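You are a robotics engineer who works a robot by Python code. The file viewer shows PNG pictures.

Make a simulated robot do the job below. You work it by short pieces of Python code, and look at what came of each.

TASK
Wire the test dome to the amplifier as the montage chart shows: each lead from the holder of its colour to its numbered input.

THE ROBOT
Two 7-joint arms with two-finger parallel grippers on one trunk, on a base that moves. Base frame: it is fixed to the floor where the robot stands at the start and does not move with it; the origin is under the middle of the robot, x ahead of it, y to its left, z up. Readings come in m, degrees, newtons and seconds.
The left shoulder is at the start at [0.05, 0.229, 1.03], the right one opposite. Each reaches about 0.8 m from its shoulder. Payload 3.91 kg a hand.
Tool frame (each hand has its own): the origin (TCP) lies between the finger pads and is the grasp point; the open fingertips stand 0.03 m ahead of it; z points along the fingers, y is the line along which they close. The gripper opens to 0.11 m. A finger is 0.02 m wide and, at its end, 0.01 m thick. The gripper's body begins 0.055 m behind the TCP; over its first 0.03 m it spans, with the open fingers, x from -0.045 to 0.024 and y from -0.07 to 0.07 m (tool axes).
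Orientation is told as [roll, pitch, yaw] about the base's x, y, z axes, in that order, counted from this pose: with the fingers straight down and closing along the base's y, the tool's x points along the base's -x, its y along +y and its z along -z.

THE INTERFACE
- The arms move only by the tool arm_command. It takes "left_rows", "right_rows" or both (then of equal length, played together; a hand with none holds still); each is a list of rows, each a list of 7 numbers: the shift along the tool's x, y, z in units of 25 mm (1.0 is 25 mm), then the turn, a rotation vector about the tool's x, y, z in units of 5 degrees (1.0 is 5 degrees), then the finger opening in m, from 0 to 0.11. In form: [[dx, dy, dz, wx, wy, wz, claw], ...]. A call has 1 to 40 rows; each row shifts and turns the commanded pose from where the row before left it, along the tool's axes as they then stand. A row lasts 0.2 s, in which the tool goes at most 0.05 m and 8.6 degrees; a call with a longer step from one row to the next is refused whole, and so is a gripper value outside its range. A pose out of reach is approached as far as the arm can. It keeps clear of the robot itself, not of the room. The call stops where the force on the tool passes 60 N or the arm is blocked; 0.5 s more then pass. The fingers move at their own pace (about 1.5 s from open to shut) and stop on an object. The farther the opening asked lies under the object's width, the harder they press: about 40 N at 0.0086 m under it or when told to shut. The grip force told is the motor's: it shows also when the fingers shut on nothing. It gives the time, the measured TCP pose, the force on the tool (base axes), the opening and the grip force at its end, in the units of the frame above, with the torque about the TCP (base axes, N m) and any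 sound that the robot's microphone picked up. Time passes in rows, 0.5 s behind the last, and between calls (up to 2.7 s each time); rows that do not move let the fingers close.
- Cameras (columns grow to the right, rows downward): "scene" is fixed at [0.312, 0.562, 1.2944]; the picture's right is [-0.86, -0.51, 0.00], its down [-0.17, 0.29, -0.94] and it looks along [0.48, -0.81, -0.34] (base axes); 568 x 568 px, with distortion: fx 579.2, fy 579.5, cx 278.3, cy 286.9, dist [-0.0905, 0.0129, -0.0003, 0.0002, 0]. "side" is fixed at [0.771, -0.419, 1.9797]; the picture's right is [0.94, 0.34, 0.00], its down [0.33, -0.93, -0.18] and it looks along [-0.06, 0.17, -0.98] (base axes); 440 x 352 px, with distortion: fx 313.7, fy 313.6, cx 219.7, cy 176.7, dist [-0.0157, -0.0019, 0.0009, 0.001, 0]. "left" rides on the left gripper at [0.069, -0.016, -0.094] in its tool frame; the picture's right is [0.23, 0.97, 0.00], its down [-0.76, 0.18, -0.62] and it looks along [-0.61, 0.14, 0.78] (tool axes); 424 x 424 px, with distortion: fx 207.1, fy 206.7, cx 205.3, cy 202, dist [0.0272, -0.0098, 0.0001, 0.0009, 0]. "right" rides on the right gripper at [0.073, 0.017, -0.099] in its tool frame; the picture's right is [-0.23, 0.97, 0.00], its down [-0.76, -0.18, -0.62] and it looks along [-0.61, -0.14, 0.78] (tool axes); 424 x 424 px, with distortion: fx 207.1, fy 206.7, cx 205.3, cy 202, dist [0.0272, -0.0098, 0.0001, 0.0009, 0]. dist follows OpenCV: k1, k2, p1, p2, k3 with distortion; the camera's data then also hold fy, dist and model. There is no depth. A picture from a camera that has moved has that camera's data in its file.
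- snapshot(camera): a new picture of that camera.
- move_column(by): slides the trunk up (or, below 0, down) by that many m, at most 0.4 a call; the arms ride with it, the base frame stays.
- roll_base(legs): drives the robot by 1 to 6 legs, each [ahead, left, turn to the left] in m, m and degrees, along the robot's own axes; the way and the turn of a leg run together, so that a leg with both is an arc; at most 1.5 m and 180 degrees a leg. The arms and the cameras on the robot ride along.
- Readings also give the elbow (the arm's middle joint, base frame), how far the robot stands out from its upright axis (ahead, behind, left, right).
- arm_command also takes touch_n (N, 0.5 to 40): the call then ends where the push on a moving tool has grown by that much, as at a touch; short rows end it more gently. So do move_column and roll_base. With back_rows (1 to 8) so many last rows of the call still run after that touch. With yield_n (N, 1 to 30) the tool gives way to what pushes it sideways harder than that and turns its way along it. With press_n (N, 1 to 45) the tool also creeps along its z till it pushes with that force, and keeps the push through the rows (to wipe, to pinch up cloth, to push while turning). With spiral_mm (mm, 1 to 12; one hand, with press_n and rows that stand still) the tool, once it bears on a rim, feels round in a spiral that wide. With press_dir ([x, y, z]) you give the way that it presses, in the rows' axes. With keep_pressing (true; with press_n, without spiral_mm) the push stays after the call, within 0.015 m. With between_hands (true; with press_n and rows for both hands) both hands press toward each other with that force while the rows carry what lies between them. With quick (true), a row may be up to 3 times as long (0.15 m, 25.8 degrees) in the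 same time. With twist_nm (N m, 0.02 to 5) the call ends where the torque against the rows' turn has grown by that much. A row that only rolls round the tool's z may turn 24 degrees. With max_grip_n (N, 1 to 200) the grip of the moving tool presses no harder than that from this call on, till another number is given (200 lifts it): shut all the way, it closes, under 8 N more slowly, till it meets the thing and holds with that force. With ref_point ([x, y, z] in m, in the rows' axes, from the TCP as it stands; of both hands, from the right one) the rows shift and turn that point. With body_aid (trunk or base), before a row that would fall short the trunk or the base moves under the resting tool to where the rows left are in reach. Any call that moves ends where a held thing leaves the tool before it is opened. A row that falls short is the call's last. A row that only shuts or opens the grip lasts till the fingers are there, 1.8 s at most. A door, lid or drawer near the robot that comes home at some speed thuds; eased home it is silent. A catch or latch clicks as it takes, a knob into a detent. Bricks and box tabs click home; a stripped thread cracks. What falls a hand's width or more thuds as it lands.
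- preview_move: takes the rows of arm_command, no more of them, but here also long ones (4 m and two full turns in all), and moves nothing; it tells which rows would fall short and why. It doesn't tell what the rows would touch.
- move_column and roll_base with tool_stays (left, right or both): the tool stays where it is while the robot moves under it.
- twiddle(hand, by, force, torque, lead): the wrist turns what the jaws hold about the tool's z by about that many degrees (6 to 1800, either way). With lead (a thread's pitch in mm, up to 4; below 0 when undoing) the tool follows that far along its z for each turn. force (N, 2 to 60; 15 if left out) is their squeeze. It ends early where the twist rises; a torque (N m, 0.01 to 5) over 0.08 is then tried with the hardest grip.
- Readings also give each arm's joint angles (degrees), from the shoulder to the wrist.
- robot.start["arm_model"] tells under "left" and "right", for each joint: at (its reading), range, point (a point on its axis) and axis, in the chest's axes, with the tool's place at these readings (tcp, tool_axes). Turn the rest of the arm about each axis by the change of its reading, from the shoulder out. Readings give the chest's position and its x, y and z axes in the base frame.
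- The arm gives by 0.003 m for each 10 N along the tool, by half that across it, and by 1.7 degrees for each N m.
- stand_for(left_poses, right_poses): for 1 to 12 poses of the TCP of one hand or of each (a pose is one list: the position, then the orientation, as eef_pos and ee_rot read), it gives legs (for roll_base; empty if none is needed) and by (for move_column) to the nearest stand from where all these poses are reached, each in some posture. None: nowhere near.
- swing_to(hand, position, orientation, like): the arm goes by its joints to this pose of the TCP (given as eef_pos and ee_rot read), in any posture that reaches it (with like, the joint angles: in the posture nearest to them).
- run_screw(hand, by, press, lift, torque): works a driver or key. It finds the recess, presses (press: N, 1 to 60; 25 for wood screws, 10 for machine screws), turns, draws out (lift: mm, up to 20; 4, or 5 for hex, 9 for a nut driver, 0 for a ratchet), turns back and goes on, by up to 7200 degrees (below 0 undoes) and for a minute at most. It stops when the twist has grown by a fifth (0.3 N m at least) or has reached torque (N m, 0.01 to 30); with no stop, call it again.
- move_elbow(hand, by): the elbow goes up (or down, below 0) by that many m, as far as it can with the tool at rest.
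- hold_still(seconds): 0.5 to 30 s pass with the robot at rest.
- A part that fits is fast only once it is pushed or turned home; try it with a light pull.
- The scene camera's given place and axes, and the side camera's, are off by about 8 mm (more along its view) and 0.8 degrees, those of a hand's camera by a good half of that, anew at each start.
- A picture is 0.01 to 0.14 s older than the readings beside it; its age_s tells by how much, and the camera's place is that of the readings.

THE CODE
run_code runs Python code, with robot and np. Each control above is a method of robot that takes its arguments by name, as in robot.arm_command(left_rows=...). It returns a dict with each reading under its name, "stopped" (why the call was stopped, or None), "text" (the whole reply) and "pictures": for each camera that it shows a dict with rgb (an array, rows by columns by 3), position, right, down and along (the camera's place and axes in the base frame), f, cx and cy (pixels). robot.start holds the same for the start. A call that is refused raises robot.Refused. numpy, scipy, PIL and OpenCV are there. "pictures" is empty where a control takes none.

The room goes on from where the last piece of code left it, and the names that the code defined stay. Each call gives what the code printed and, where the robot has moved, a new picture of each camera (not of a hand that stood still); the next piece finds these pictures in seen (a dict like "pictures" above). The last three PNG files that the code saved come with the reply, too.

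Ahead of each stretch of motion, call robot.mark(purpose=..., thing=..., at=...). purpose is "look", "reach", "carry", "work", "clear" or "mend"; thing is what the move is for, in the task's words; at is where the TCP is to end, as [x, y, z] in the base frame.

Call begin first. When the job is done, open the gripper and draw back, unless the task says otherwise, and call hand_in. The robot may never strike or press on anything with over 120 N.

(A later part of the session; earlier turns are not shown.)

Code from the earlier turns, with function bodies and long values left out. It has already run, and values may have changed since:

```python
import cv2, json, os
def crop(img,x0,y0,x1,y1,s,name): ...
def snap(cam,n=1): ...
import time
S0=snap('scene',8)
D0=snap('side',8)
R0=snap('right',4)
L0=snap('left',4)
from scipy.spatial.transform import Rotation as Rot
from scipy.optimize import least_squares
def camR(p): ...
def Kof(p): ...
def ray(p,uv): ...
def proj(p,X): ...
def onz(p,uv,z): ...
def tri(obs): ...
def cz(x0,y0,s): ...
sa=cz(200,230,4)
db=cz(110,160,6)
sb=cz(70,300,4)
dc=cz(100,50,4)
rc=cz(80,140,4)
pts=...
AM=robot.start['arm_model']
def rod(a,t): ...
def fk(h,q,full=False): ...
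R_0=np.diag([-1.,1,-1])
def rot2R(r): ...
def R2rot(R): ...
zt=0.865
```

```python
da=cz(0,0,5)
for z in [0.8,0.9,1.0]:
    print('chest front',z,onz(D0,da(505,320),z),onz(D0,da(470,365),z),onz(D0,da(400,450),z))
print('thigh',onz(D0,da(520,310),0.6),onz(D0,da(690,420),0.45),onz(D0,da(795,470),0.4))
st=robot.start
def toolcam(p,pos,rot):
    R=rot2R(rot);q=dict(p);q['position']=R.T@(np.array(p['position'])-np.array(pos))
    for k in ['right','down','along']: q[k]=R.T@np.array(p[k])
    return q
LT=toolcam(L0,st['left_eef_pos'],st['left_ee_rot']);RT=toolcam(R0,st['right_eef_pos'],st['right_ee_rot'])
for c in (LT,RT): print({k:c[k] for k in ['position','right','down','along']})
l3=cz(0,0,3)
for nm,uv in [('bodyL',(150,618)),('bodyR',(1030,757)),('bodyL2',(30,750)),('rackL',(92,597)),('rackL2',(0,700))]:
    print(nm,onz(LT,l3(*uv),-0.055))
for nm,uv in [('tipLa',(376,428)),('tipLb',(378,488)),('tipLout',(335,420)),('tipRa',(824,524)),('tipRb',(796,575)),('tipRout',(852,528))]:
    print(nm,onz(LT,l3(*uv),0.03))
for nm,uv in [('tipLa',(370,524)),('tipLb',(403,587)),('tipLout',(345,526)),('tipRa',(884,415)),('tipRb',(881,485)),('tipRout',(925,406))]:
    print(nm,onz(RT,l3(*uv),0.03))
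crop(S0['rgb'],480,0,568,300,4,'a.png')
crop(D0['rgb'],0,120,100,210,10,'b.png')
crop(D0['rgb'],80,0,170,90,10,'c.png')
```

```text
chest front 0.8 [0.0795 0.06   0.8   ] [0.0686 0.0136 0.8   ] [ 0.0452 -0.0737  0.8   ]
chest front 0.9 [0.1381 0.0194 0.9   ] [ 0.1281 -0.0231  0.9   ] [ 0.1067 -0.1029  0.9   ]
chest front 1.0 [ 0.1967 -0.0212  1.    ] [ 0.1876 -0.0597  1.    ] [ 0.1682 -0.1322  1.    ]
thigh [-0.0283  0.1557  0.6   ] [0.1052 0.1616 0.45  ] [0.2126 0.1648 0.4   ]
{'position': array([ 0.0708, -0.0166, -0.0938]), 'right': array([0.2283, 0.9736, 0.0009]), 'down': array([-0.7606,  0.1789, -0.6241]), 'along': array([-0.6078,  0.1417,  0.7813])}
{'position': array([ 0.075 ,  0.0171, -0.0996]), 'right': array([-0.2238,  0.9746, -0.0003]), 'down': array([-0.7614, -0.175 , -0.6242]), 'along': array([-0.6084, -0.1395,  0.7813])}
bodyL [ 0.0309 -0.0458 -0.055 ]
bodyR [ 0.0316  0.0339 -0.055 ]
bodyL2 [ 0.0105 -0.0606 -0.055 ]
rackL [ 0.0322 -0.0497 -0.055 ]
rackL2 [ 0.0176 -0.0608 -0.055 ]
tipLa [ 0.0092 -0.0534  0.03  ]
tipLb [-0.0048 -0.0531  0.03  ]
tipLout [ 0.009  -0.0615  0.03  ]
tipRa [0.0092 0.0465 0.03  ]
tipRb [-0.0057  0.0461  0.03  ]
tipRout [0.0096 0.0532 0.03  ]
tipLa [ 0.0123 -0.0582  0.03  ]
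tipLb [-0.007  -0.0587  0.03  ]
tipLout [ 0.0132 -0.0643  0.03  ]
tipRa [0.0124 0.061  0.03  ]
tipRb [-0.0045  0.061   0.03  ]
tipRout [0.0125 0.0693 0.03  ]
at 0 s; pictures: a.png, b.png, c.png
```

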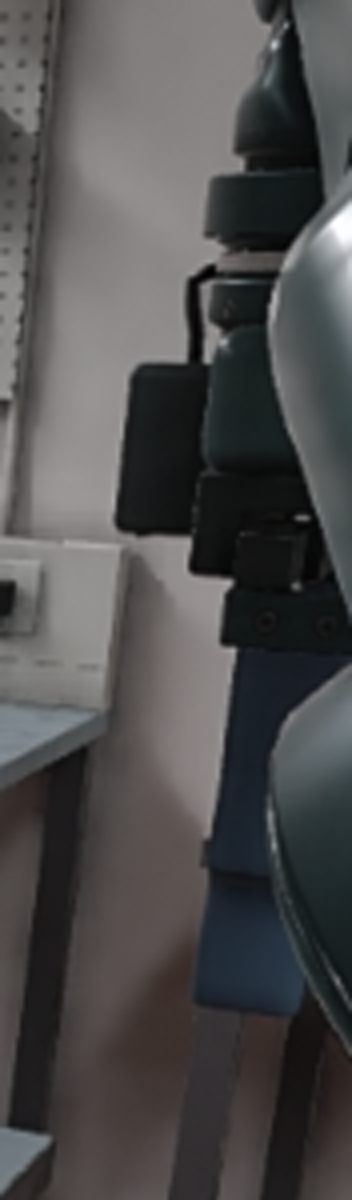

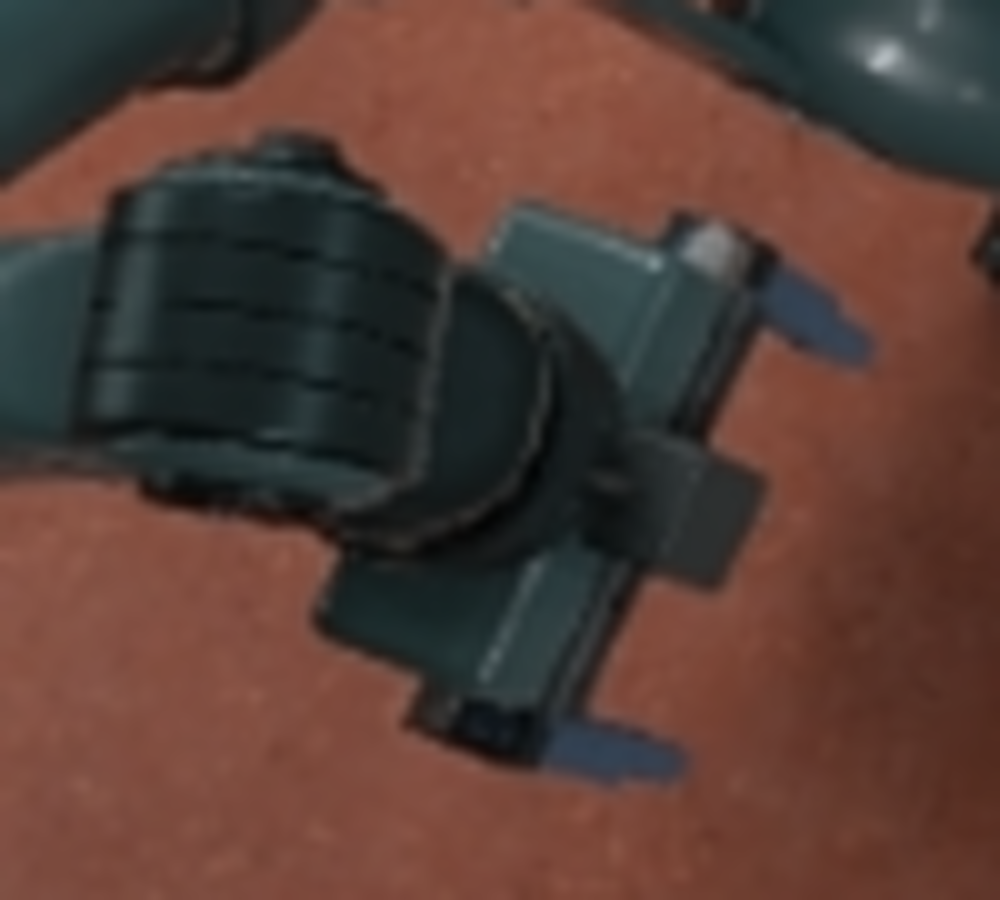

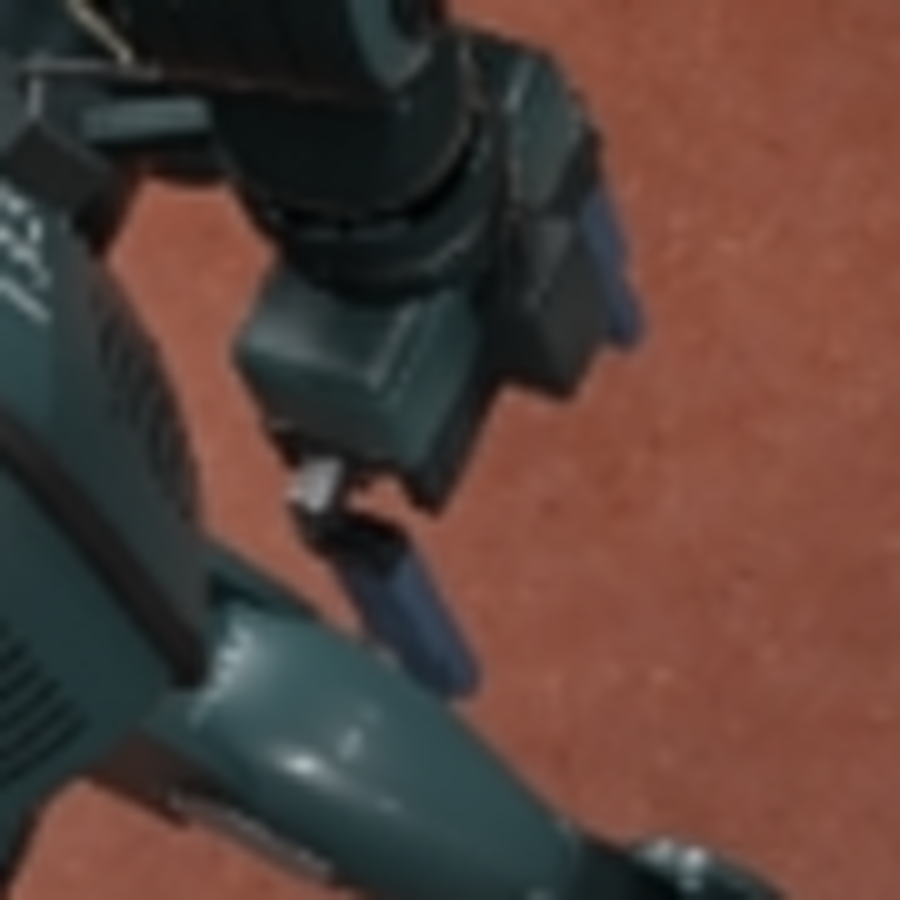

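```python
lib=r'''
LIM={h:np.array(AM[h]['range'],float) for h in AM}
def rx(t): return rod([1,0,0],np.radians(t))
def ry(t): return rod([0,1,0],np.radians(t))
def rz(t): return rod([0,0,1],np.radians(t))
def unit(v): v=np.asarray(v,float); return v/np.linalg.norm(v)
def wrap(a): return (a+180)%360-180
def ik_all(h,x,R,nsw=36):
    """analytic IK in chest frame, sweep of swivel; returns array of q (deg), unclipped"""
    sg=1 if h=='left' else -1
    S=np.array([0.05,0.229*sg,0]);W=x-0.19*R[:,2];d=W-S;L=np.linalg.norm(d)
    l1=np.hypot(0.31,0.02);l2=np.hypot(0.30,0.02)
    c=(L*L-l1*l1-l2*l2)/(2*l1*l2)
    if abs(c)>1: return np.zeros((0,7))
    q4=np.arccos(c)+np.arctan2(0.02,0.31)+np.arctan2(0.02,0.30)
    Ry4=rod([0,-1,0],q4);d0=np.array([0.02,0,-0.31])+Ry4@np.array([-0.02,0,-0.30])
    e0=unit(d0);e=unit(d);ax=np.cross(e0,e);R0=rod(ax,np.arctan2(np.linalg.norm(ax),e0@e))
    out=[]
    for ps in np.linspace(0,2*np.pi,nsw,endpoint=False):
        Rs=rod(e,ps)@R0
        a=Rot.from_matrix(Rs).as_euler('YXZ',degrees=True)
        Rw=(Rs@Ry4).T@R@R_0.T
        b=Rot.from_matrix(Rw).as_euler('ZYZ',degrees=True)
        for aa in (a,np.array([a[0]+180,180-a[1],a[2]+180])):
            for bb in (b,np.array([b[0]+180,-b[1],b[2]+180])):
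                out.append([wrap(-aa[0]),wrap(sg*aa[1]),wrap(sg*aa[2]),np.degrees(q4),wrap(sg*bb[0]),wrap(-bb[1]),wrap(sg*bb[2])])
    return np.array(out)
def margin(h,Q):
    Q=np.atleast_2d(Q);return np.minimum(Q-LIM[h][:,0],LIM[h][:,1]-Q).min(1)
def tochest(base,x,R):
    bx,by,bh,cz_=base;Rb=rz(bh);return Rb.T@(x-np.array([bx,by,cz_])),Rb.T@R
def gripR(u,w,a,up=True):
    a=np.radians(a);z=u*np.sin(a)-w*np.cos(a);x=(u*np.cos(a)+w*np.sin(a))*(1 if up else -1)
    return np.stack([x,np.cross(z,x),z],1)
def hd(y): return np.array([np.cos(np.radians(y)),np.sin(np.radians(y)),0.])
EZ=np.array([0,0,1.])
'''
exec(lib)
import warnings; warnings.filterwarnings('ignore')
for h in ['left','right']:
    x,R=fk(h,AM[h]['at']);Q=ik_all(h,x,R,360);i=np.argmin(np.abs(Q-np.array(AM[h]['at'])).sum(1));print(Q[i],AM[h]['at'])
def best(h,base,tip,R):
    x=tip-0.03*R[:,2];xc,Rc=tochest(base,x,R);Q=ik_all(h,xc,Rc,24)
    if len(Q)==0: return -99,None
    m=margin(h,Q);i=np.argmax(m);return m[i],Q[i]
for up,a in [(True,55),(True,45),(False,45)]:
  for base in [(0.33,-0.3,-4.6,1.15),(0.33,-0.3,-4.6,1.25),(0.33,-0.22,-4.6,1.2)]:
    print('up',up,a,base)
    T=[('blueF','right',np.array([1.025,-0.69,0.873]),gripR(hd(-5),EZ,a,up)),('pinkF','right',np.array([1.059,-0.35,0.873]),gripR(hd(-5),EZ,a,up)),
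       ('whiteN','right',np.array([0.568,-0.284,0.873]),gripR(hd(175),EZ,a,up)),('brownS','right',np.array([0.846,-0.02,0.873]),gripR(hd(85),EZ,a,up)),
       ('in1 y','right',np.array([0.754,-0.1,0.92]),gripR(-EZ,hd(-95),a,up)),('in12 y','right',np.array([0.627,-0.18,0.92]),gripR(-EZ,hd(-95),a,up)),
       ('in1 d','right',np.array([0.754,-0.1,0.92]),gripR(-EZ,hd(-135),a,up)),
       ('pinkN','left',np.array([0.59,-0.32,0.873]),gripR(hd(175),EZ,a,up)),('redN','left',np.array([0.585,-0.445,0.873]),gripR(hd(175),EZ,a,up)),('blackN','left',np.array([0.565,-0.5,0.873]),gripR(hd(-150),EZ,a,up)),
       ('brownT','left',np.array([0.805,-0.49,0.873]),gripR(hd(-95),EZ,a,up))]
    for nm,h,tip,R in T:
        m,q=best(h,base,tip,R);print('  ',nm,round(m),None if q is None else q.round(0))
```

```text
[ 130.0899    8.7044  -77.5524   74.3276  -53.2315  114.9534 -101.3778] [129.84, 8.65, -77.18, 74.33, -53.5, 115.16, -101.21]
[  -6.3763  129.0263   34.7228   83.2701  -50.2115  114.7966 -163.0003] [-6.12, 129.28, 34.17, 83.26, -49.96, 114.56, -163.22]
up True 55 (0.33, -0.3, -4.6, 1.15)
   blueF 51 [  76.   45.  -96.   69.   39.  -28. -121.]
   pinkF 22 [  75.   -1.  -93.   47.   26.  -51. -103.]
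   whiteN 29 [  82.    6. -108.   85.  -42.   85. -110.]
   brownS 2 [ 69. -21. -86.  35. 113. -40. 123.]
   in1 y 19 [ 80.  -4. -88.  80.  84. -56.  -7.]
   in12 y 25 [ 109.    6. -115.  119.   75.  -30.   33.]
   in1 d 14 [ 78.  -9. -88.  90.  51. -71.  52.]
   pinkN 27 [  84.   10. -110.   85.  -42.   88. -116.]
   redN 12 [  69.  -11.  -90.   58.  122. -102.   73.]
   blackN 24 [ 70.   1. -94.  81. 125. -64. 100.]
   brownT 37 [ 67.  14. -83.  76. 105. -40. 132.]
up True 55 (0.33, -0.3, -4.6, 1.25)
   blueF 51 [  65.   37.  -94.   53.   25.  -18. -110.]
   pinkF 9 [  64.  -14.  -93.   18.   18.  -34. -102.]
   whiteN 25 [  70.    2. -111.   72.  129.  -85.   62.]
   brownS -99 None
   in1 y 18 [ 69.  -5. -92.  74.  77. -49. -12.]
   in12 y 31 [  81.    9. -112.  113.   56.  -40.   28.]
   in1 d 14 [ 65.  -9. -94.  84.  39. -63.  51.]
   pinkN 27 [  71.    6. -112.   72.  -51.   88. -123.]
   redN 5 [  58.  -18.  -91.   40.  111. -102.   59.]
   blackN 21 [ 51.  -2. -85.  68. 107. -72.  92.]
   brownT 32 [ 57.   9. -84.  62. 112. -38. 114.]
up True 55 (0.33, -0.22, -4.6, 1.2)
   blueF 46 [  72.   43. -100.   50. -118.   12.   36.]
   pinkF 32 [  66.    9.  -84.   51.   16.  -45. -108.]
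   whiteN 32 [  80.   17. -115.   90.  -46.   83. -119.]
   brownS 17 [ 67.  -6. -93.  50. 120. -34. 119.]
   in1 y 33 [ 79.  10. -95.  91.  84. -49. -10.]
   in12 y 17 [ 107.   17. -127.  127.   59.  -23.   38.]
   in1 d 29 [ 76.   6. -95. 102.  47. -65.  55.]
   pinkN 18 [  73.   -5. -106.   63.  132.  -93.   63.]
   redN -99 None
   blackN 6 [ 61. -17. -91.  54. 119. -70.  92.]
   brownT 19 [ 68.  -4. -94.  53. 121. -34. 119.]
up True 45 (0.33, -0.3, -4.6, 1.15)
   blueF 46 [  80.   41.  -96.   62. -118.   35.   38.]
   pinkF 18 [  77.   -5.  -91.   38.   43.  -52. -118.]
   whiteN 30 [  86.    7. -108.   93.  131.  -79.   76.]
   brownS -5 [ 76. -28. -94.  26. 116. -46. 129.]
   in1 y 25 [ 79.   2. -91.  85.  85. -43.  -8.]
   in12 y 21 [ 107.    9. -119.  123.   49.  -20.   53.]
   in1 d 18 [ 75.  -5. -91.  97.  38. -66.  60.]
   pinkN 33 [  88.   12. -110.   93.  -48.   82. -110.]
   redN 14 [ 72.  -9. -90.  68. 116. -96.  78.]
   blackN 22 [ 72.  -1. -93.  86. 114. -65. 111.]
   brownT 33 [ 78.  10. -95.  75. -73.  41. -39.]
up True 45 (0.33, -0.3, -4.6, 1.25)
   blueF 44 [  69.   34.  -95.   48. -120.   25.   37.]
   pinkF -99 None
   whiteN 29 [ 64.   7. -99.  83. 109. -86.  74.]
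   brownS -99 None
   in1 y 23 [ 68.   0. -95.  77.  80. -37. -16.]
   in12 y 30 [  79.   14. -115.  114.   42.  -29.   35.]
   in1 d 19 [ 52.  -4. -86.  89.  20. -62.  48.]
   pinkN 32 [  75.    9. -112.   82.  122.  -79.   64.]
   redN 11 [ 61. -12. -93.  55. 106. -94.  67.]
   blackN 20 [ 52.  -3. -85.  74.  95. -72. 103.]
   brownT 29 [ 60.   6. -83.  63.  95. -44. 130.]
up True 45 (0.33, -0.22, -4.6, 1.2)
   blueF 41 [  76.   39. -101.   43.  -90.   24.   10.]
   pinkF 29 [  75.    6.  -97.   44.   44.  -44. -117.]
   whiteN 32 [  84.   19. -115.   98.  126.  -76.   67.]
   brownS 14 [ 69.  -9. -91.  48. 104. -42. 133.]
   in1 y 38 [ 66.  15. -84.  94.  78. -47. -17.]
   in12 y 16 [  93.   28. -120.  128.   50.  -23.   31.]
   in1 d 33 [ 61.  10. -87. 108.  28. -66.  51.]
   pinkN 22 [ 68.  -1. -94.  73. 113. -93.  74.]
   redN -9 [ 68. -32. -96.  29. 115. -98.  62.]
   blackN 5 [ 63. -18. -90.  59. 107. -70. 102.]
   brownT 16 [ 70.  -7. -91.  52. 105. -42. 133.]
up False 45 (0.33, -0.3, -4.6, 1.15)
   blueF 60 [ 70.  41. -77.  62.  55. -42.  32.]
   pinkF 18 [ 77.  -5. -91.  38.  43. -52.  62.]
   whiteN 30 [  86.    7. -108.   93.  131.  -79. -104.]
   brownS -5 [ 76. -28. -94.  26. 116. -46. -51.]
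   in1 y 25 [ 79.   2. -91.  85. -95.  43.  -8.]
   in12 y 21 [ 107.    9. -119.  123.   49.  -20. -127.]
   in1 d 18 [  75.   -5.  -91.   97.   38.  -66. -120.]
   pinkN 33 [  88.   12. -110.   93.  -48.   82.   70.]
   redN 14 [  72.   -9.  -90.   68.  116.  -96. -102.]
   blackN 22 [ 72.  -1. -93.  86. 114. -65. -69.]
   brownT 33 [ 78.  10. -95.  75. 107. -41. -39.]
up False 45 (0.33, -0.3, -4.6, 1.25)
   blueF 46 [ 69.  34. -95.  48.  60. -25.  37.]
   pinkF -99 None
   whiteN 29 [  64.    7.  -99.   83.  109.  -86. -106.]
   brownS -99 None
   in1 y 23 [  68.    0.  -95.   77. -100.   37.  -16.]
   in12 y 30 [  67.   18. -103.  114. -132.   38.   19.]
   in1 d 19 [  52.   -4.  -86.   89.   20.  -62. -132.]
   pinkN 32 [  75.    9. -112.   82.  122.  -79. -116.]
   redN 11 [  61.  -12.  -93.   55.  106.  -94. -113.]
   blackN 20 [ 52.  -3. -85.  74.  95. -72. -77.]
   brownT 29 [ 60.   6. -83.  63.  95. -44. -50.]
up False 45 (0.33, -0.22, -4.6, 1.2)
   blueF 41 [ 49.  20.  -1.  43.  26. -51. -17.]
   pinkF 29 [ 75.   6. -97.  44.  44. -44.  63.]
   whiteN 32 [  84.   19. -115.   98.  126.  -76. -113.]
   brownS 14 [ 69.  -9. -91.  48. 104. -42. -47.]
   in1 y 38 [  66.   15.  -84.   94. -102.   47.  -17.]
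   in12 y 16 [  93.   28. -120.  128.   50.  -23. -149.]
   in1 d 33 [  61.   10.  -87.  108.   28.  -66. -129.]
   pinkN 22 [  68.   -1.  -94.   73.  113.  -93. -106.]
   redN -9 [  68.  -32.  -96.   29.  115.  -98. -118.]
   blackN 5 [ 63. -18. -90.  59. 107. -70. -78.]
   brownT 16 [ 70.  -7. -91.  52. 105. -42. -47.]
at 0 s; pictures: none, as the robot has not moved
```

```python
crop(S0['rgb'],115,335,285,455,7,'a.png')
crop(D0['rgb'],185,60,295,190,9,'b.png')
```

```text
at 0 s; pictures: a.png, b.png
```

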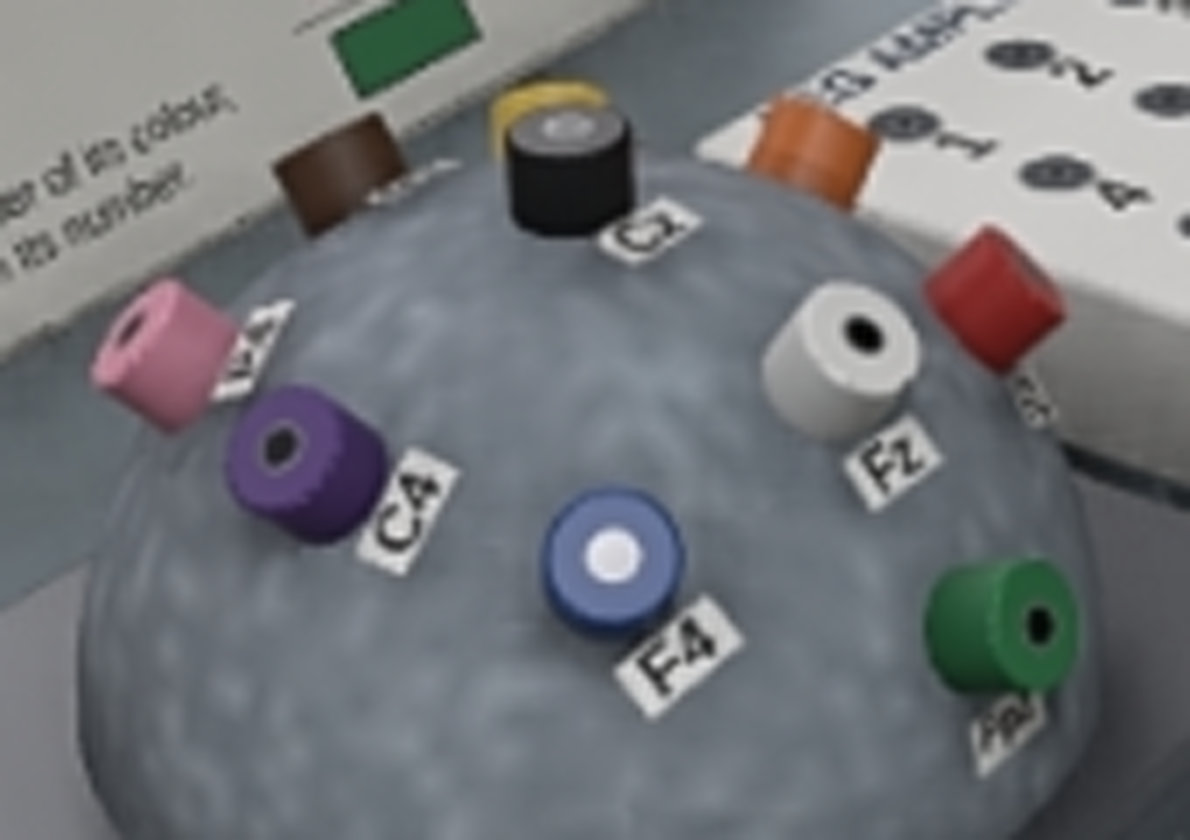

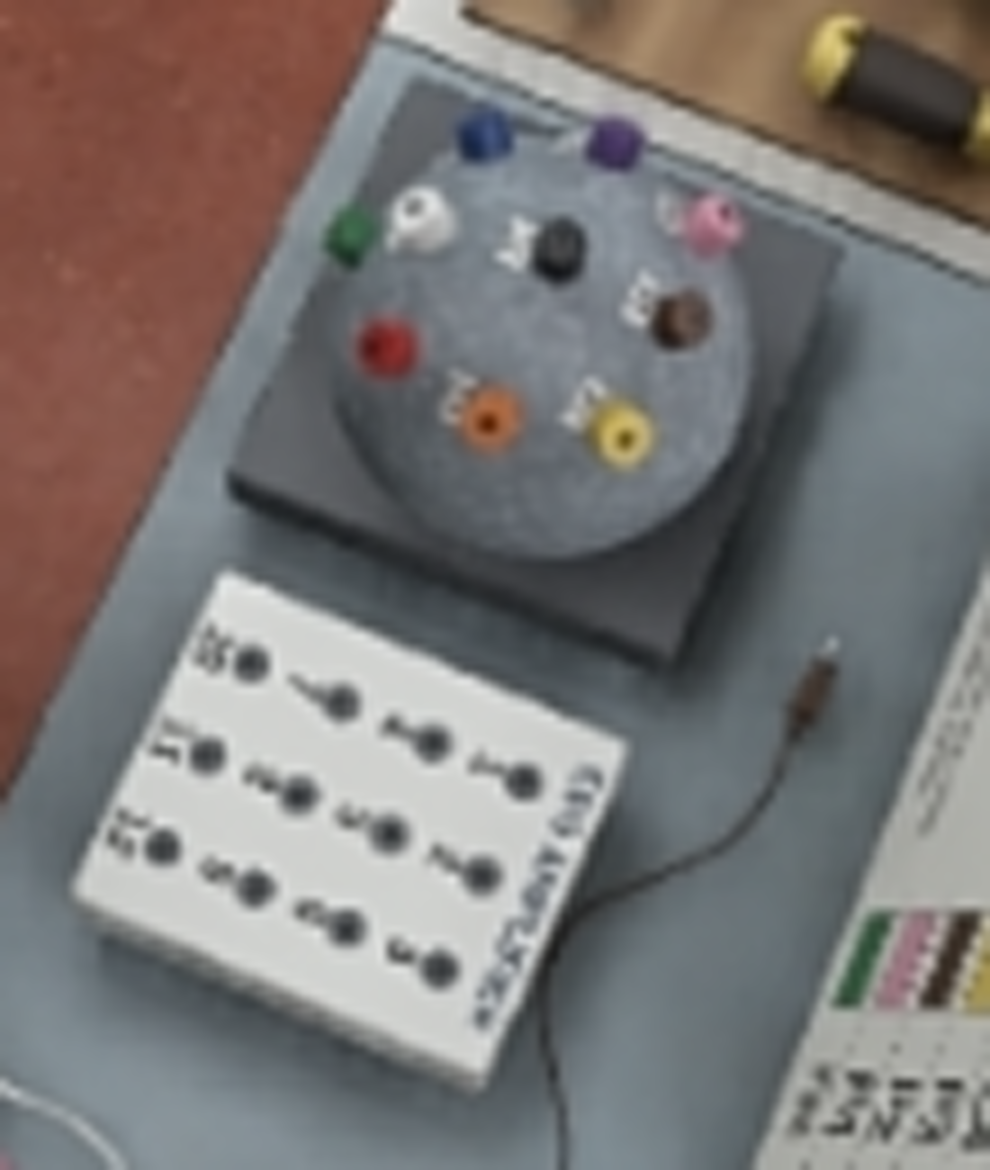

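```python
lib2=r'''
BASECAM={'scene':{k:v for k,v in S0.items() if k not in('rgb','rgbf')},'side':{k:v for k,v in D0.items() if k not in('rgb','rgbf')},
 'left':{k:v for k,v in LT.items() if k not in('rgb','rgbf')},'right':{k:v for k,v in RT.items() if k not in('rgb','rgbf')}}
CAL={k:np.zeros(6) for k in BASECAM}
def corr(p,c):
    """apply correction c (camera-axes shift, camera-axes rotvec) to a told camera"""
    R=camR(p);R2=R@Rot.from_rotvec(c[3:]).as_matrix();q=dict(p)
    q['position']=np.array(p['position'])+R@c[:3];q['right'],q['down'],q['along']=R2[:,0],R2[:,1],R2[:,2];return q
def C(cam,p=None): return corr(BASECAM[cam] if p is None else p,CAL[cam])
VIEWS={};OBS=[];PTS={};FIX={}
def addview(name,cam,p): VIEWS[name]=(cam,p)
def ob(view,pt,uv,s=0.5):
    OBS[:]=[o for o in OBS if not(o[0]==view and o[1]==pt)];OBS.append((view,pt,np.array(uv,float),s))
AMP=np.array([0.69,-0.14,0.903,-4.6,0.04,0.042])
def ampin(n,A=None):
    A=AMP if A is None else A
    r,c=divmod(n-1,3);return A[:3]+rz(A[3])@np.array([(1.5-r)*A[4],(1-c)*A[5],0])
SITES=['Fz','F3','F4','C3','Cz','C4','P3','Pz','P4','Fpz']
DOME=np.array([0.70,0.075,0.89,0.1])
TIPW=[0.0082]
EXTRA=[]
def solveBA(verbose=True):
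    global AMP,DOME
    names=sorted({o[1] for o in OBS if not o[1].startswith('in') and not o[1].startswith('@')})
    for n in names:
        if n not in PTS:
            oo=[(C(*VIEWS[o[0]]),o[2]) for o in OBS if o[1]==n]
            PTS[n]=tri(oo)[0] if len(oo)>1 else onz(*oo[0],0.9)
    cams=list(CAL)
    x0=np.concatenate([CAL[c] for c in cams]+[AMP,DOME,TIPW]+[PTS[n] for n in names])
    byv={}
    for o in OBS: byv.setdefault(o[0],[]).append(o)
    def f(x,det=False):
        cal={c:x[6*i:6*i+6] for i,c in enumerate(cams)};A=x[24:30];D=x[30:34];tw=x[34];P_={n:x[35+3*i:38+3*i] for i,n in enumerate(names)}
        r=[];dd=[]
        for v,oo in byv.items():
            cam,p=VIEWS[v];q=corr(p,cal[cam])
            def pt(n):
                if n.startswith('in'): return ampin(int(n[2:]),A)
                if n.startswith('@'):
                    X=FIX[n]; return X(tw) if callable(X) else X
                return P_[n]
            e=proj(q,np.array([pt(o[1]) for o in oo]))-np.array([o[2] for o in oo])
            r.append((e/np.array([o[3] for o in oo])[:,None]).ravel());dd+=[(o[0],o[1],ee.round(2)) for o,ee in zip(oo,e)]
        for c in cams:
            s=np.array([.008,.008,.014,.014,.014,.014])*(1 if c in('scene','side') else 0.6);r.append(cal[c]/s)
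        r.append([(np.linalg.norm(P_[n]-D[:3])-D[3])/0.0003 for n in SITES if n in P_])
        r.append([(D[3]-0.1)/0.01,(tw-0.0085)/0.001])
        for g in EXTRA: r.append(np.atleast_1d(g(P_,A,D)))
        return dd if det else np.concatenate(r)
    s=least_squares(f,x0,loss='soft_l1',f_scale=2.0,x_scale=np.maximum(0.01,0*x0),max_nfev=60);x=s.x
    for i,c in enumerate(cams): CAL[c]=x[6*i:6*i+6]
    AMP=x[24:30];DOME=x[30:34];TIPW[0]=x[34]
    for i,n in enumerate(names): PTS[n]=x[35+3*i:38+3*i]
    dd=f(x,True)
    cov=np.linalg.pinv(s.jac.T@s.jac);sd=np.sqrt(np.diag(cov))
    if verbose:
        for i,c in enumerate(cams): print(c,(CAL[c][:3]*1000).round(1),np.degrees(CAL[c][3:]).round(2),'sd',(sd[6*i:6*i+3]*1000).round(1),np.degrees(sd[6*i+3:6*i+6]).round(2))
        print('amp',AMP,sd[24:30]);print('dome',DOME,sd[30:34],'tipw',TIPW)
        for v in byv: print(v,len(byv[v]),'rms',np.sqrt(np.mean([d[2]@d[2] for d in dd if d[0]==v])).round(2),end='; ')
        print();print('worst',sorted(dd,key=lambda d:-d[2]@d[2])[:6])
    return dd
def blob(img,uv,r=4,dark=True,it=3):
    g=img.astype(np.float32).mean(2) if img.ndim==3 else img.astype(np.float32)
    u,v=uv;s=4
    for _ in range(it):
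        n=int(r*1.5*s);M=np.array([[1/s,0,u-n/s],[0,1/s,v-n/s]],np.float32)
        w=cv2.warpAffine(g,M,(2*n+1,2*n+1),flags=cv2.INTER_CUBIC|cv2.WARP_INVERSE_MAP)
        yy,xx=np.mgrid[-n:n+1,-n:n+1]/s;m=np.hypot(xx,yy)<=r
        w=-w if dark else w
        lo,hi=np.percentile(w[m],15),np.percentile(w[m],97);k=np.clip((w-lo)/(hi-lo+1e-6)-0.35,0,0.4)*m
        u+=(k*xx).sum()/k.sum();v+=(k*yy).sum()/k.sum()
    return np.array([u,v])
'''
exec(lib2)
addview('S0','scene',S0);addview('D0','side',D0);addview('L0','left',L0);addview('R0','right',R0)
addview('LT','left',BASECAM['left']);addview('RT','right',BASECAM['right'])
s7=cz(115,335,7);d9=cz(185,60,9)
for n,uv in {1:(695,211),2:(764,172),3:(824,133),4:(783,239),5:(849,197),6:(909,158),7:(875,269),8:(939,224),9:(997,183),10:(971,300),11:(1033,252),12:(1089,209)}.items(): ob('S0','in%d'%n,sb(*uv),0.4)
for n,uv in {1:(524,781),2:(482,874),3:(439,969),4:(433,743),5:(390,834),6:(346,927),7:(341,703),8:(299,794),9:(255,887),10:(250,664),11:(206,756),12:(161,848)}.items(): ob('D0','in%d'%n,blob(D0['rgbf'],d9(*uv),2.8),0.25)
for n,uv in {'Cz':(568,127),'Fz':(863,333),'F4':(613,554),'C4':(280,446),'Fpz':(1040,625),'P4':(130,329)}.items(): ob('S0',n,s7(*uv),0.3)
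for n,uv in {'Cz':(563,240),'Fz':(413,207),'F3':(380,348),'C3':(488,422),'P3':(626,438),'Pz':(690,317),'P4':(724,213)}.items(): ob('D0',n,d9(*uv),0.4)
ob('D0','F4',d9(481,120),1);ob('D0','C4',d9(620,128),1);ob('D0','Fpz',d9(341,232),1)
ob('S0','Pz',s7(325,140),1.5);ob('S0','F3',s7(1027,268),1.5);ob('S0','C3',s7(828,112),1.5);ob('S0','P3',s7(550,100),1.5)
ob('L0','Fpz',l3(654,658),0.6)
for k,(a,b,c) in pts.items():
    if k.startswith('in') or k in SITES: continue
    ob('S0',k,a,0.8);ob('D0',k,b,0.6)
    if c: ob('R0',k,c,0.6)
for k,uv in {'yelN':(63,482),'oraN':(114,479),'pinkN':(157,503),'whiteN':(203,488)}.items(): ob('L0',k,l3(*uv),0.7)
for n,uv in {10:(440,619),11:(388,607),12:(335,596)}.items(): ob('L0','in%d'%n,l3(*uv),1.2)
for sx,sy,nm in [(1,-1,'La'),(-1,-1,'Lb'),(1,1,'Ra'),(-1,1,'Rb')]:
    FIX['@'+nm]=(lambda sx,sy:(lambda tw:np.array([sx*tw,sy*0.055,0.03])))(sx,sy)
for nm,uv in [('La',(376,426)),('Lb',(378,488)),('Ra',(824,524)),('Rb',(796,575))]: ob('LT','@'+nm,l3(*uv),1.0)
for nm,uv in [('La',(370,524)),('Lb',(403,587)),('Ra',(884,413)),('Rb',(881,485))]: ob('RT','@'+nm,l3(*uv),1.0)
NEAR=['blueN','purpN','greenN','blackN','redN','yelN','oraN','pinkN','brownT']
EXTRA.append(lambda P,A,D:[(P[n][2]-P['corner'][2]-0.008)/0.0015 for n in NEAR]+[(P[n][2]-P['corner'][2]-0.006)/0.0015 for n in ['whiteN','blueF','purpF','greenF','blackF']])
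dd=solveBA()
for n in PTS:
    v=PTS[n]-DOME[:3]
    print(n,PTS[n],(np.degrees(np.arccos(v[2]/np.linalg.norm(v))).round(1),np.degrees(np.arctan2(v[1],v[0])).round(1)) if n in SITES else '')
```

```text
scene [-4.4 10.  13. ] [-0.37  0.52  0.11] sd [5.3 4.  5.9] [0.15 0.26 0.17]
side [-1.   0.6 -5.6] [ 0.37  0.59 -0.05] sd [6.9 6.  6.9] [0.31 0.36 0.26]
left [  3.2   4.3 -12.9] [-0.09  0.01  0.02] sd [1.1 1.1 1. ] [0.35 0.32 0.22]
right [-0.4  1.2 13.7] [ 0.   -0.05 -0.05] sd [1.1 0.9 0.8] [0.35 0.38 0.24]
amp [ 0.6906 -0.1303  0.8919 -4.5403  0.0401  0.0422] [0.0037 0.0022 0.0038 0.3212 0.0004 0.0004]
dome [0.7001 0.0881 0.8816 0.1015] [0.0041 0.0033 0.0047 0.002 ] tipw [np.float64(0.008286248530387442)]
S0 37 rms 0.38; D0 37 rms 0.26; L0 8 rms 0.62; R0 9 rms 0.42; LT 4 rms 0.6; RT 4 rms 1.13; 
worst [('RT', '@Lb', array([-0.17, -1.81])), ('S0', 'Pz', array([ 0.15, -1.3 ])), ('RT', '@Rb', array([0.02, 1.2 ])), ('R0', 'corner', array([-0.16,  1.13])), ('S0', 'F3', array([-1.01, -0.53])), ('L0', 'in11', array([-0.38,  0.94]))]
C3 [0.6954 0.0198 0.9566] (np.float64(42.3), np.float64(-93.9))
C4 [0.704  0.1562 0.9567] (np.float64(42.2), np.float64(86.7))
Cz [0.6994 0.0879 0.983 ] (np.float64(0.4), np.float64(-166.5))
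F3 [0.644  0.0373 0.9492] (np.float64(48.2), np.float64(-137.9))
F4 [0.6495 0.1447 0.9489] (np.float64(48.5), np.float64(131.8))
Fpz [0.6067 0.0925 0.921 ] (np.float64(67.2), np.float64(177.3))
Fz [0.6398 0.091  0.9632] (np.float64(36.5), np.float64(177.2))
P3 [0.7476 0.0334 0.9527] (np.float64(45.5), np.float64(-49.0))
P4 [0.7544 0.1359 0.9528] (np.float64(45.5), np.float64(41.4))
Pz [0.7561 0.0837 0.966 ] (np.float64(33.6), np.float64(-4.5))
blackF [ 1.0465 -0.5299  0.8525] 
blackN [ 0.5669 -0.4929  0.8539] 
blueF [ 1.0364 -0.6854  0.8523] 
blueN [ 0.5563 -0.6706  0.8544] 
brownT [ 0.8133 -0.4818  0.8541] 
corner [ 0.507  -0.7352  0.8464] 
greenF [ 1.0534 -0.5885  0.8524] 
greenN [ 0.576  -0.5319  0.8548] 
oraN [ 0.5797 -0.336   0.8547] 
pinkN [ 0.5943 -0.3093  0.8546] 
purpF [ 1.0406 -0.6188  0.8525] 
purpN [ 0.5623 -0.5867  0.8545] 
redN [ 0.5852 -0.4389  0.8543] 
whiteN [ 0.5728 -0.2732  0.8524] 
yelN [ 0.5899 -0.3729  0.8555]
at 0 s; pictures: none, as the robot has not moved
```

```python
def nrm(s): return unit(PTS[s]-DOME[:3])
def domeR(s,wdir,a=55):
    n=nrm(s);w=unit(wdir-(wdir@n)*n);return gripR(-n,w,a)
def psiw(s,psi):
    n=nrm(s);ref=EZ if n[2]<0.99 else hd(180);w0=unit(ref-(ref@n)*n);return rod(n,np.radians(psi))@w0
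def best2(h,base,tip,R,sign,nsw=16):
    x=tip-0.03*R[:,2];xc,Rc=tochest(base,x,R);Q=ik_all(h,xc,Rc,nsw)
    if len(Q)==0: return -99,None
    Q=Q[Q[:,5]*sign>0]
    m=margin(h,Q);i=np.argmax(m);return m[i],Q[i]
ZT=0.847
a=55
TR=[('blueF',np.array([1.036,-0.685,ZT+.008]),gripR(hd(-8),EZ,a)),('pinkF',np.array([1.07,-0.345,ZT+.008]),gripR(hd(-5),EZ,a)),('yelF',np.array([1.068,-0.43,ZT+.008]),gripR(hd(-5),EZ,a)),
    ('whiteN',np.array([0.573,-0.273,ZT+.008]),gripR(hd(175),EZ,a)),('brownS',np.array([0.852,-0.012,ZT+.008]),gripR(hd(85),EZ,45)),
    ('in1',ampin(1)+[0,0,.02],gripR(-EZ,hd(-95),a)),('in7',ampin(7)+[0,0,.02],gripR(-EZ,hd(-95),a)),('in12',ampin(12)+[0,0,.02],gripR(-EZ,hd(-95),a)),('in12up',ampin(12)+[0,0,.1],gripR(-EZ,hd(-95),a))]
TL=[('pinkN',PTS['pinkN'],gripR(hd(175),EZ,a)),('yelN',PTS['yelN'],gripR(hd(175),EZ,a)),('redN',PTS['redN'],gripR(hd(175),EZ,a)),('blackN',PTS['blackN'],gripR(hd(175),EZ,a)),('blackN2',PTS['blackN'],gripR(hd(-150),EZ,a)),('brownT',PTS['brownT'],gripR(hd(-95),EZ,a))]
for base in [(0.33,-0.3,-4.6,1.15),(0.33,-0.36,-4.6,1.15),(0.33,-0.3,-15,1.15),(0.33,-0.3,-4.6,1.08),(0.33,-0.22,-15,1.15)]:
    print(base)
    print('  R',[(n,round(best2('right',base,t,R,-1)[0])) for n,t,R in TR])
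    print('  L+',[(n,round(best2('left',base,t,R,1)[0])) for n,t,R in TL])
    print('  L-',[(n,round(best2('left',base,t,R,-1)[0])) for n,t,R in TL])
base=(0.33,-0.3,-4.6,1.15)
for s in SITES:
    print(s)
    for psi in range(-180,180,30):
        w=psiw(s,psi);R=domeR(s,w)
        tilt=np.degrees(np.arccos(-R[2,2]))
        if tilt>72: continue
        m,q=best2('left',base,PTS[s]+0.02*nrm(s),R,1);m2,q2=best2('left',base,PTS[s]+0.02*nrm(s),R,-1)
        print('   ',psi,'tilt',round(tilt),'w',w.round(2),round(m),None if q is None else q.round(),round(m2),None if q is None else q2.round())
```

```text
.]
    -60 tilt 37 w [0.89 0.31 0.34] 8 [ 119.   50. -129.  106.  -67.  107.   89.] 8 [ 119.   50. -129.  106.  113. -107.  -91.]
    -30 tilt 20 w [0.54 0.6  0.58] 23 [-43. 123.  38. 115. -68.  91. 111.] 23 [-43. 123.  38. 115. 112. -91. -69.]
    0 tilt 7 w [0.05 0.74 0.67] 16 [ 116.   77. -110.  128.  -87.   96.  141.] 16 [ 116.   77. -110.  128.   93.  -96.  -39.]
    30 tilt 20 w [-0.45  0.67  0.58] 2 [  27.   72.  -14.  142. -110.  111.  165.] 2 [  27.   72.  -14.  142.   70. -111.  -15.]
    60 tilt 37 w [-0.84  0.43  0.34] -9 [  21.   68.  -17.  153. -135.  115. -168.] -9 [  21.   68.  -17.  153.   45. -115.   12.]
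    90 tilt 53 w [-1.    0.07 -0.  ] -11 [  0.  -2.  -6. 155. 139. 109. 141.] -11 [   0.   -2.   -6.  155.  -41. -109.  -39.]
    120 tilt 66 w [-0.89 -0.31 -0.34] -3 [   0.   15.  -25.  147.  121.  114. -174.] -3 [ -7.  -5. -17. 147. -67. -95.  -5.]
Cz
    -180 tilt 35 w [ 1.   -0.    0.01] 12 [-40. 124.  24.  91. -52. 103.  19.] 11 [ -40.  124.   24.   91.  128. -103. -161.]
    -150 tilt 35 w [0.87 0.5  0.01] 18 [-32. 122.  11.  87. -39.  97.  35.] 18 [ -32.  122.   11.   87.  141.  -97. -145.]
    -120 tilt 35 w [0.5  0.87 0.01] 26 [-16. 121.  -8.  91. -28.  85.  53.] 20 [ -16.  105.    7.   91.  137.  -95. -114.]
    -90 tilt 35 w [0. 1. 0.] 37 [ 25. 108. -34. 101. -40.  78.  88.] 24 [ 25. 108. -34. 101. 140. -78. -92.]
    -60 tilt 35 w [-0.5   0.87 -0.  ] 29 [100. 109. -91. 115. -63.  76. 129.] 29 [100. 109. -91. 115. 117. -76. -51.]
    -30 tilt 35 w [-0.87  0.5  -0.01] 15 [ 35. 131. -53. 129. -46.  31. 143.] 15 [-35.  57.  62. 129.  89. -89. -12.]
    0 tilt 35 w [-1.    0.   -0.01] 3 [ -25.   55.   54.  141. -112.   97. -156.] 3 [-25.  55.  54. 141.  68. -97.  24.]
    30 tilt 35 w [-0.87 -0.5  -0.01] -2 [ -31.   72.   48.  146. -122.  101. -110.] -2 [ -31.   72.   48.  146.   58. -101.   70.]
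    60 tilt 35 w [-0.5  -0.87 -0.01] 4 [ 140.   84. -134.  140. -114.  106.  -65.] 4 [ 140.   84. -134.  140.   66. -106.  115.]
    90 tilt 35 w [-0. -1. -0.] 16 [-31. 119.  28. 128. -93.  99. -34.] 16 [-31. 119.  28. 128.  87. -99. 146.]
    120 tilt 35 w [ 0.5  -0.87  0.  ] 10 [-40. 123.  34. 113. -80. 105. -14.] 7 [-29. 140.  13. 113. 111. -87. 160.]
    150 tilt 35 w [ 0.87 -0.5   0.01] 9 [-43. 124.  32. 100. -66. 106.   2.] 2 [ 124.  -21.  128.  100. -157.  -71.  109.]
C4
    -120 tilt 66 w [-0.84  0.42 -0.34] 39 [  82.  108. -101.   85.  -16.   73.  116.] 24 [-33.  57.  53.  85. 127. -91. -39.]
    -90 tilt 53 w [-1.    0.06 -0.  ] 29 [ 47. 118. -76. 101. -11.  52. 139.] 28 [-34.  52.  61. 101. 108. -87.  -0.]
    -60 tilt 37 w [-0.89 -0.32  0.34] 30 [126.  16. 110. 110.  83.  85. 105.] 30 [ 90. 117. -90. 110. 116. -62.  29.]
    -30 tilt 20 w [-0.54 -0.61  0.58] 33 [  96.  108.  -89.  111.  -80.   80. -110.] 33 [ 96. 108. -89. 111. 100. -80.  70.]
    0 tilt 7 w [-0.04 -0.74  0.67] 34 [ 21. 107. -28. 102. -69.  81. -86.] 34 [ 21. 107. -28. 102. 111. -81.  94.]
    30 tilt 20 w [ 0.46 -0.67  0.58] 26 [-20. 121.  -6.  88. -47.  84. -73.] 26 [-20. 121.  -6.  88. 133. -84. 107.]
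    60 tilt 37 w [ 0.84 -0.42  0.34] 17 [ 114.   14.  123.   70.   32.   98. -105.] 16 [ 114.   14.  123.   70. -148.  -98.   75.]
    90 tilt 53 w [ 1.   -0.06 -0.  ] 2 [-61. 133.  -6.  50. -10. 113. -49.] 0 [ 109.   30.  139.   50. -157. -115.  110.]
    120 tilt 66 w [ 0.89  0.32 -0.34] -14 [-77. 130.  -3.  34.   7. 129. -26.] -14 [ -77.  130.   -3.   34. -173. -129.  154.]
P3
    -120 tilt 68 w [ 0.88  0.3  -0.36] -1 [ 96. -11. 131.  52.  13. 116.  -2.] -5 [  88.  -16.  109.   52. -152. -120.  167.]
    -90 tilt 55 w [ 0.76  0.66 -0.  ] 4 [102. -10. 128.  60.  26. 111.  22.] 4 [ 102.  -10.  128.   60. -154. -111. -158.]
    -60 tilt 39 w [0.42 0.83 0.36] 10 [110. -13. 126.  75.  36.  98.  42.] 10 [ 110.  -13.  126.   75. -144.  -98. -138.]
    -30 tilt 22 w [-0.02  0.79  0.62] 15 [-51. 127.  38.  92. -56.  90. 135.] 15 [-51. 127.  38.  92. 124. -90. -45.]
    0 tilt 11 w [-0.46  0.53  0.71] 7 [-32. 140.  13. 108. -56.  65. 163.] 23 [-43. 124.  35. 108. 109. -82.  -8.]
    30 tilt 22 w [-0.78  0.13  0.62] 19 [ -47.  124.   41.  119.  -90.   87. -148.] 19 [-47. 124.  41. 119.  90. -87.  32.]
    60 tilt 39 w [-0.88 -0.3   0.36] 12 [ 119.   51. -127.  121. -102.  103. -112.] 12 [ 119.   51. -127.  121.   78. -103.   68.]
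    90 tilt 55 w [-0.76 -0.66 -0.  ] 5 [ 122.   31. -142.  115.  -94.  102.  -79.] 5 [ 122.   31. -142.  115.   86. -102.  101.]
    120 tilt 68 w [-0.42 -0.83 -0.36] -2 [ 111.   26. -138.  102.  -91.  117.  -54.] -2 [ 111.   26. -138.  102.   89. -117.  126.]
Pz
    -180 tilt 69 w [ 0.83 -0.07 -0.55] -14 [ 94.   9. 143.  32.   4. 129. -35.] -14 [  94.    9.  143.   32. -176. -129.  145.]
    -150 tilt 66 w [ 0.76  0.44 -0.48] -21 [ 93.  21. 158.  23.   8. 136.   3.] -21 [  93.   21.  158.   23. -172. -136. -177.]
    -120 tilt 58 w [ 0.48  0.83 -0.28] -9 [-74. 151.  -8.  38.   6. 124.  40.] -9 [ -75.  144.   14.   38.  169. -124. -131.]
    -90 tilt 47 w [ 0.08  1.   -0.  ] 9 [-57. 138.   3.  58.  -5. 103.  76.] 6 [ -60.  128.   25.   58.  158. -106.  -93.]
    -60 tilt 33 w [-0.35  0.9   0.28] 24 [-39. 123.  11.  78. -27.  85. 117.] 20 [ 120.    8.  127.   78. -132.  -95. -115.]
    -30 tilt 17 w [-0.68  0.55  0.48] 17 [131.   1. 130.  94.  48.  74.  88.] 32 [-34. 106.  30.  94. 120. -83. -14.]
    0 tilt 1 w [-0.83  0.07  0.55] 17 [ -40.  105.   42.  106.  -80.   87. -155.] 26 [-20. 121.   9. 106. 115. -69.  20.]
    30 tilt 17 w [-0.76 -0.44  0.48] 25 [ -34.  122.   26.  109.  -81.   82. -120.] 25 [-34. 122.  26. 109.  99. -82.  60.]
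    60 tilt 33 w [-0.48 -0.83  0.28] 14 [-52. 127.  43. 103. -87. 100. -90.] 14 [ -52.  127.   43.  103.   93. -100.   90.]
    90 tilt 47 w [-0.08 -1.   -0.  ] 2 [  54.  -21.   38.   90.   79.  108. -164.] 2 [  54.  -21.   38.   90. -101. -108.   16.]
    120 tilt 58 w [ 0.35 -0.9  -0.28] 5 [108. -18. 133.  72.   4.  87. -93.] 0 [  68.  -23.   61.   72. -124. -107.   53.]
    150 tilt 66 w [ 0.68 -0.55 -0.48] 5 [ 98.  -8. 127.  52.   8. 110. -70.] 2 [  89.  -12.  106.   52. -155. -113.  100.]
P4
    -120 tilt 68 w [-0.31  0.88 -0.36] -9 [  88.   59. -130.   26.   -5.  124.   89.] -10 [  93.   55. -157.   26. -167. -125.  -97.]
    -90 tilt 55 w [-0.66  0.75 -0.  ] 15 [-51. 118.   0.  57.   4.  96. 108.] 14 [  90.   79. -103.   57.  148. -101.  -51.]
    -60 tilt 39 w [-0.84  0.42  0.36] 28 [-27. 119. -13.  76. -10.  75. 141.] 26 [ 111.   86. -115.   76.  131.  -89.  -15.]
    -30 tilt 22 w [-0.79 -0.03  0.62] 26 [123.  10. 121.  86.  57.  82. 124.] 36 [-17. 106.   5.  86. 128. -78.  15.]
    0 tilt 10 w [-0.53 -0.46  0.71] 26 [ -39.  107.   32.   87.  -68.   89. -128.] 26 [-39. 107.  32.  87. 112. -89.  52.]
    30 tilt 22 w [-0.12 -0.78  0.62] 21 [ -45.  125.   23.   80.  -59.   91. -106.] 21 [-45. 125.  23.  80. 121. -91.  74.]
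    60 tilt 39 w [ 0.31 -0.88  0.36] 21 [ 104.   -2.  117.   64.   31.   94. -137.] 15 [ 104.   -2.  117.   64. -149.  -94.   43.]
    90 tilt 55 w [ 0.66 -0.75 -0.  ] 1 [  99.   13.  136.   39.   11.  114. -100.] -2 [  93.    9.  116.   39. -151. -117.   72.]
    120 tilt 68 w [ 0.84 -0.42 -0.36] -99 None -99 None
Fpz
    -90 tilt 71 w [-0.05 -1.    0.  ] -13 [-66.  -7.  22. 157. 149.  31. -52.] -13 [-66.  -7.  22. 157. -31. -31. 128.]
    -60 tilt 54 w [ 0.15 -0.87  0.46] -20 [ -47.   -8.   38.  164. -172.   67.  -60.] -20 [-47.  -8.  38. 164.   8. -67. 120.]
    -30 tilt 39 w [ 0.31 -0.52  0.8 ] -17 [ -22.    3.   59.  161. -145.  107.  -44.] -17 [ -22.    3.   59.  161.   35. -107.  136.]
    0 tilt 32 w [ 0.39 -0.02  0.92] -7 [ -16.   13.   69.  151. -121.  120.  -15.] -7 [ -16.   13.   69.  151.   59. -120.  165.]
    30 tilt 39 w [0.36 0.48 0.8 ] 5 [-44.  23.  72. 139. -91.  92.  11.] 5 [144.  27. 108. 139. -98. -66.  49.]
    60 tilt 54 w [0.23 0.86 0.46] 16 [ 130.   36.  110.  128.   77.   90. -108.] 16 [ 130.   36.  110.  128. -103.  -90.   72.]
    90 tilt 71 w [0.05 1.   0.  ] 24 [-11. 122. -83. 120.  59.  77. -77.] 24 [ -11.  122.  -83.  120. -121.  -77.  103.]
at 0 s; pictures: none, as the robot has not moved
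```

```python
def domebest(s,base,maxtilt=50,a=55):
    o=[]
    for psi in range(-180,180,30):
        R=domeR(s,psiw(s,psi),a)
        if np.degrees(np.arccos(-R[2,2]))>maxtilt+(6 if s=='Fpz' else 0): continue
        o.append((round(best2('left',base,PTS[s]+0.03*nrm(s),R,1,12)[0]),psi))
    return max(o)
t=time.time()
for base in [(0.33,-0.3,-4.6,1.15),(0.33,-0.3,-4.6,1.22),(0.33,-0.36,-4.6,1.18),(0.32,-0.36,5,1.18),(0.32,-0.42,10,1.18),(0.32,-0.36,15,1.18),(0.33,-0.3,-15,1.18)]:
    print(base)
    print('  R',[(n,round(best2('right',base,t_,R,-1)[0])) for n,t_,R in TR])
    print('  L+',[(n,round(best2('left',base,t_,R,1)[0])) for n,t_,R in TL])
    print('  D',[(s,)+domebest(s,base) for s in SITES])
print(time.time()-t)
```

```text
(0.33, -0.3, -4.6, 1.15)
  R [('blueF', 53), ('pinkF', 16), ('yelF', 32), ('whiteN', 26), ('brownS', -99), ('in1', 18), ('in7', 18), ('in12', 27), ('in12up', 26)]
  L+ [('pinkN', 23), ('yelN', 21), ('redN', 12), ('blackN', 0), ('blackN2', 25), ('brownT', 37)]
  D [('Fz', 22, 60), ('F3', 2, -60), ('F4', 32, 30), ('C3', 18, -30), ('Cz', 36, -90), ('C4', 34, 0), ('P3', 17, 30), ('Pz', 21, -30), ('P4', 27, -30), ('Fpz', 16, 60)]
(0.33, -0.3, -4.6, 1.22)
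  R [('blueF', 50), ('pinkF', -99), ('yelF', 26), ('whiteN', 25), ('brownS', -99), ('in1', 17), ('in7', 18), ('in12', 31), ('in12up', 27)]
  L+ [('pinkN', 24), ('yelN', 21), ('redN', 8), ('blackN', -7), ('blackN2', 22), ('brownT', 33)]
  D [('Fz', 23, 90), ('F3', 5, -60), ('F4', 37, 30), ('C3', 17, -30), ('Cz', 43, -90), ('C4', 43, 0), ('P3', 16, -30), ('Pz', 22, -30), ('P4', 28, -30), ('Fpz', 22, 60)]
(0.33, -0.36, -4.6, 1.18)
  R [('blueF', 56), ('pinkF', -99), ('yelF', 19), ('whiteN', 16), ('brownS', -99), ('in1', 6), ('in7', 7), ('in12', 22), ('in12up', 21)]
  L+ [('pinkN', 25), ('yelN', 24), ('redN', 21), ('blackN', 13), ('blackN2', 35), ('brownT', 45)]
  D [('Fz', 28, 60), ('F3', 2, -30), ('F4', 34, 30), ('C3', 21, -30), ('Cz', 35, -60), ('C4', 38, 0), ('P3', 17, 60), ('Pz', 28, -30), ('P4', 24, 0), ('Fpz', 21, 60)]
(0.32, -0.36, 5, 1.18)
  R [('blueF', 53), ('pinkF', 19), ('yelF', 36), ('whiteN', 28), ('brownS', -99), ('in1', 18), ('in7', 18), ('in12', 32), ('in12up', 31)]
  L+ [('pinkN', 24), ('yelN', 17), ('redN', 9), ('blackN', -2), ('blackN2', 23), ('brownT', 29)]
  D [('Fz', 38, 60), ('F3', 11, -30), ('F4', 41, 0), ('C3', 22, 0), ('Cz', 43, -60), ('C4', 43, -30), ('P3', 17, 60), ('Pz', 19, -30), ('P4', 24, 0), ('Fpz', 29, 60)]
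(0.32, -0.42, 10, 1.18)
  R [('blueF', 61), ('pinkF', 13), ('yelF', 35), ('whiteN', 23), ('brownS', -99), ('in1', 13), ('in7', 13), ('in12', 26), ('in12up', 26)]
  L+ [('pinkN', 22), ('yelN', 20), ('redN', 10), ('blackN', 5), ('blackN2', 27), ('brownT', 30)]
  D [('Fz', 43, 60), ('F3', 19, -30), ('F4', 42, 0), ('C3', 24, 0), ('Cz', 36, -30), ('C4', 32, -30), ('P3', 18, 0), ('Pz', 24, -30), ('P4', 14, -30), ('Fpz', 39, 60)]
(0.32, -0.36, 15, 1.18)
  R [('blueF', 61), ('pinkF', 39), ('yelF', 54), ('whiteN', 29), ('brownS', 10), ('in1', 31), ('in7', 29), ('in12', 25), ('in12up', 23)]
  L+ [('pinkN', 14), ('yelN', 5), ('redN', -8), ('blackN', -99), ('blackN2', 10), ('brownT', 12)]
  D [('Fz', 41, 90), ('F3', 16, 0), ('F4', 32, -30), ('C3', 22, -30), ('Cz', 30, -60), ('C4', 30, 0), ('P3', 21, 60), ('Pz', 21, -30), ('P4', 20, 0), ('Fpz', 33, 60)]
(0.33, -0.3, -15, 1.18)
  R [('blueF', 36), ('pinkF', -99), ('yelF', -99), ('whiteN', 14), ('brownS', -99), ('in1', 4), ('in7', 8), ('in12', 23), ('in12up', 23)]
  L+ [('pinkN', 33), ('yelN', 31), ('redN', 25), ('blackN', 15), ('blackN2', 37), ('brownT', 51)]
  D [('Fz', 22, 90), ('F3', -5, -60), ('F4', 30, 30), ('C3', 21, -60), ('Cz', 26, -90), ('C4', 32, -30), ('P3', 22, -30), ('Pz', 29, -30), ('P4', 33, 0), ('Fpz', 21, 60)]
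0.8374934196472168
at 0 s; pictures: none, as the robot has not moved
```

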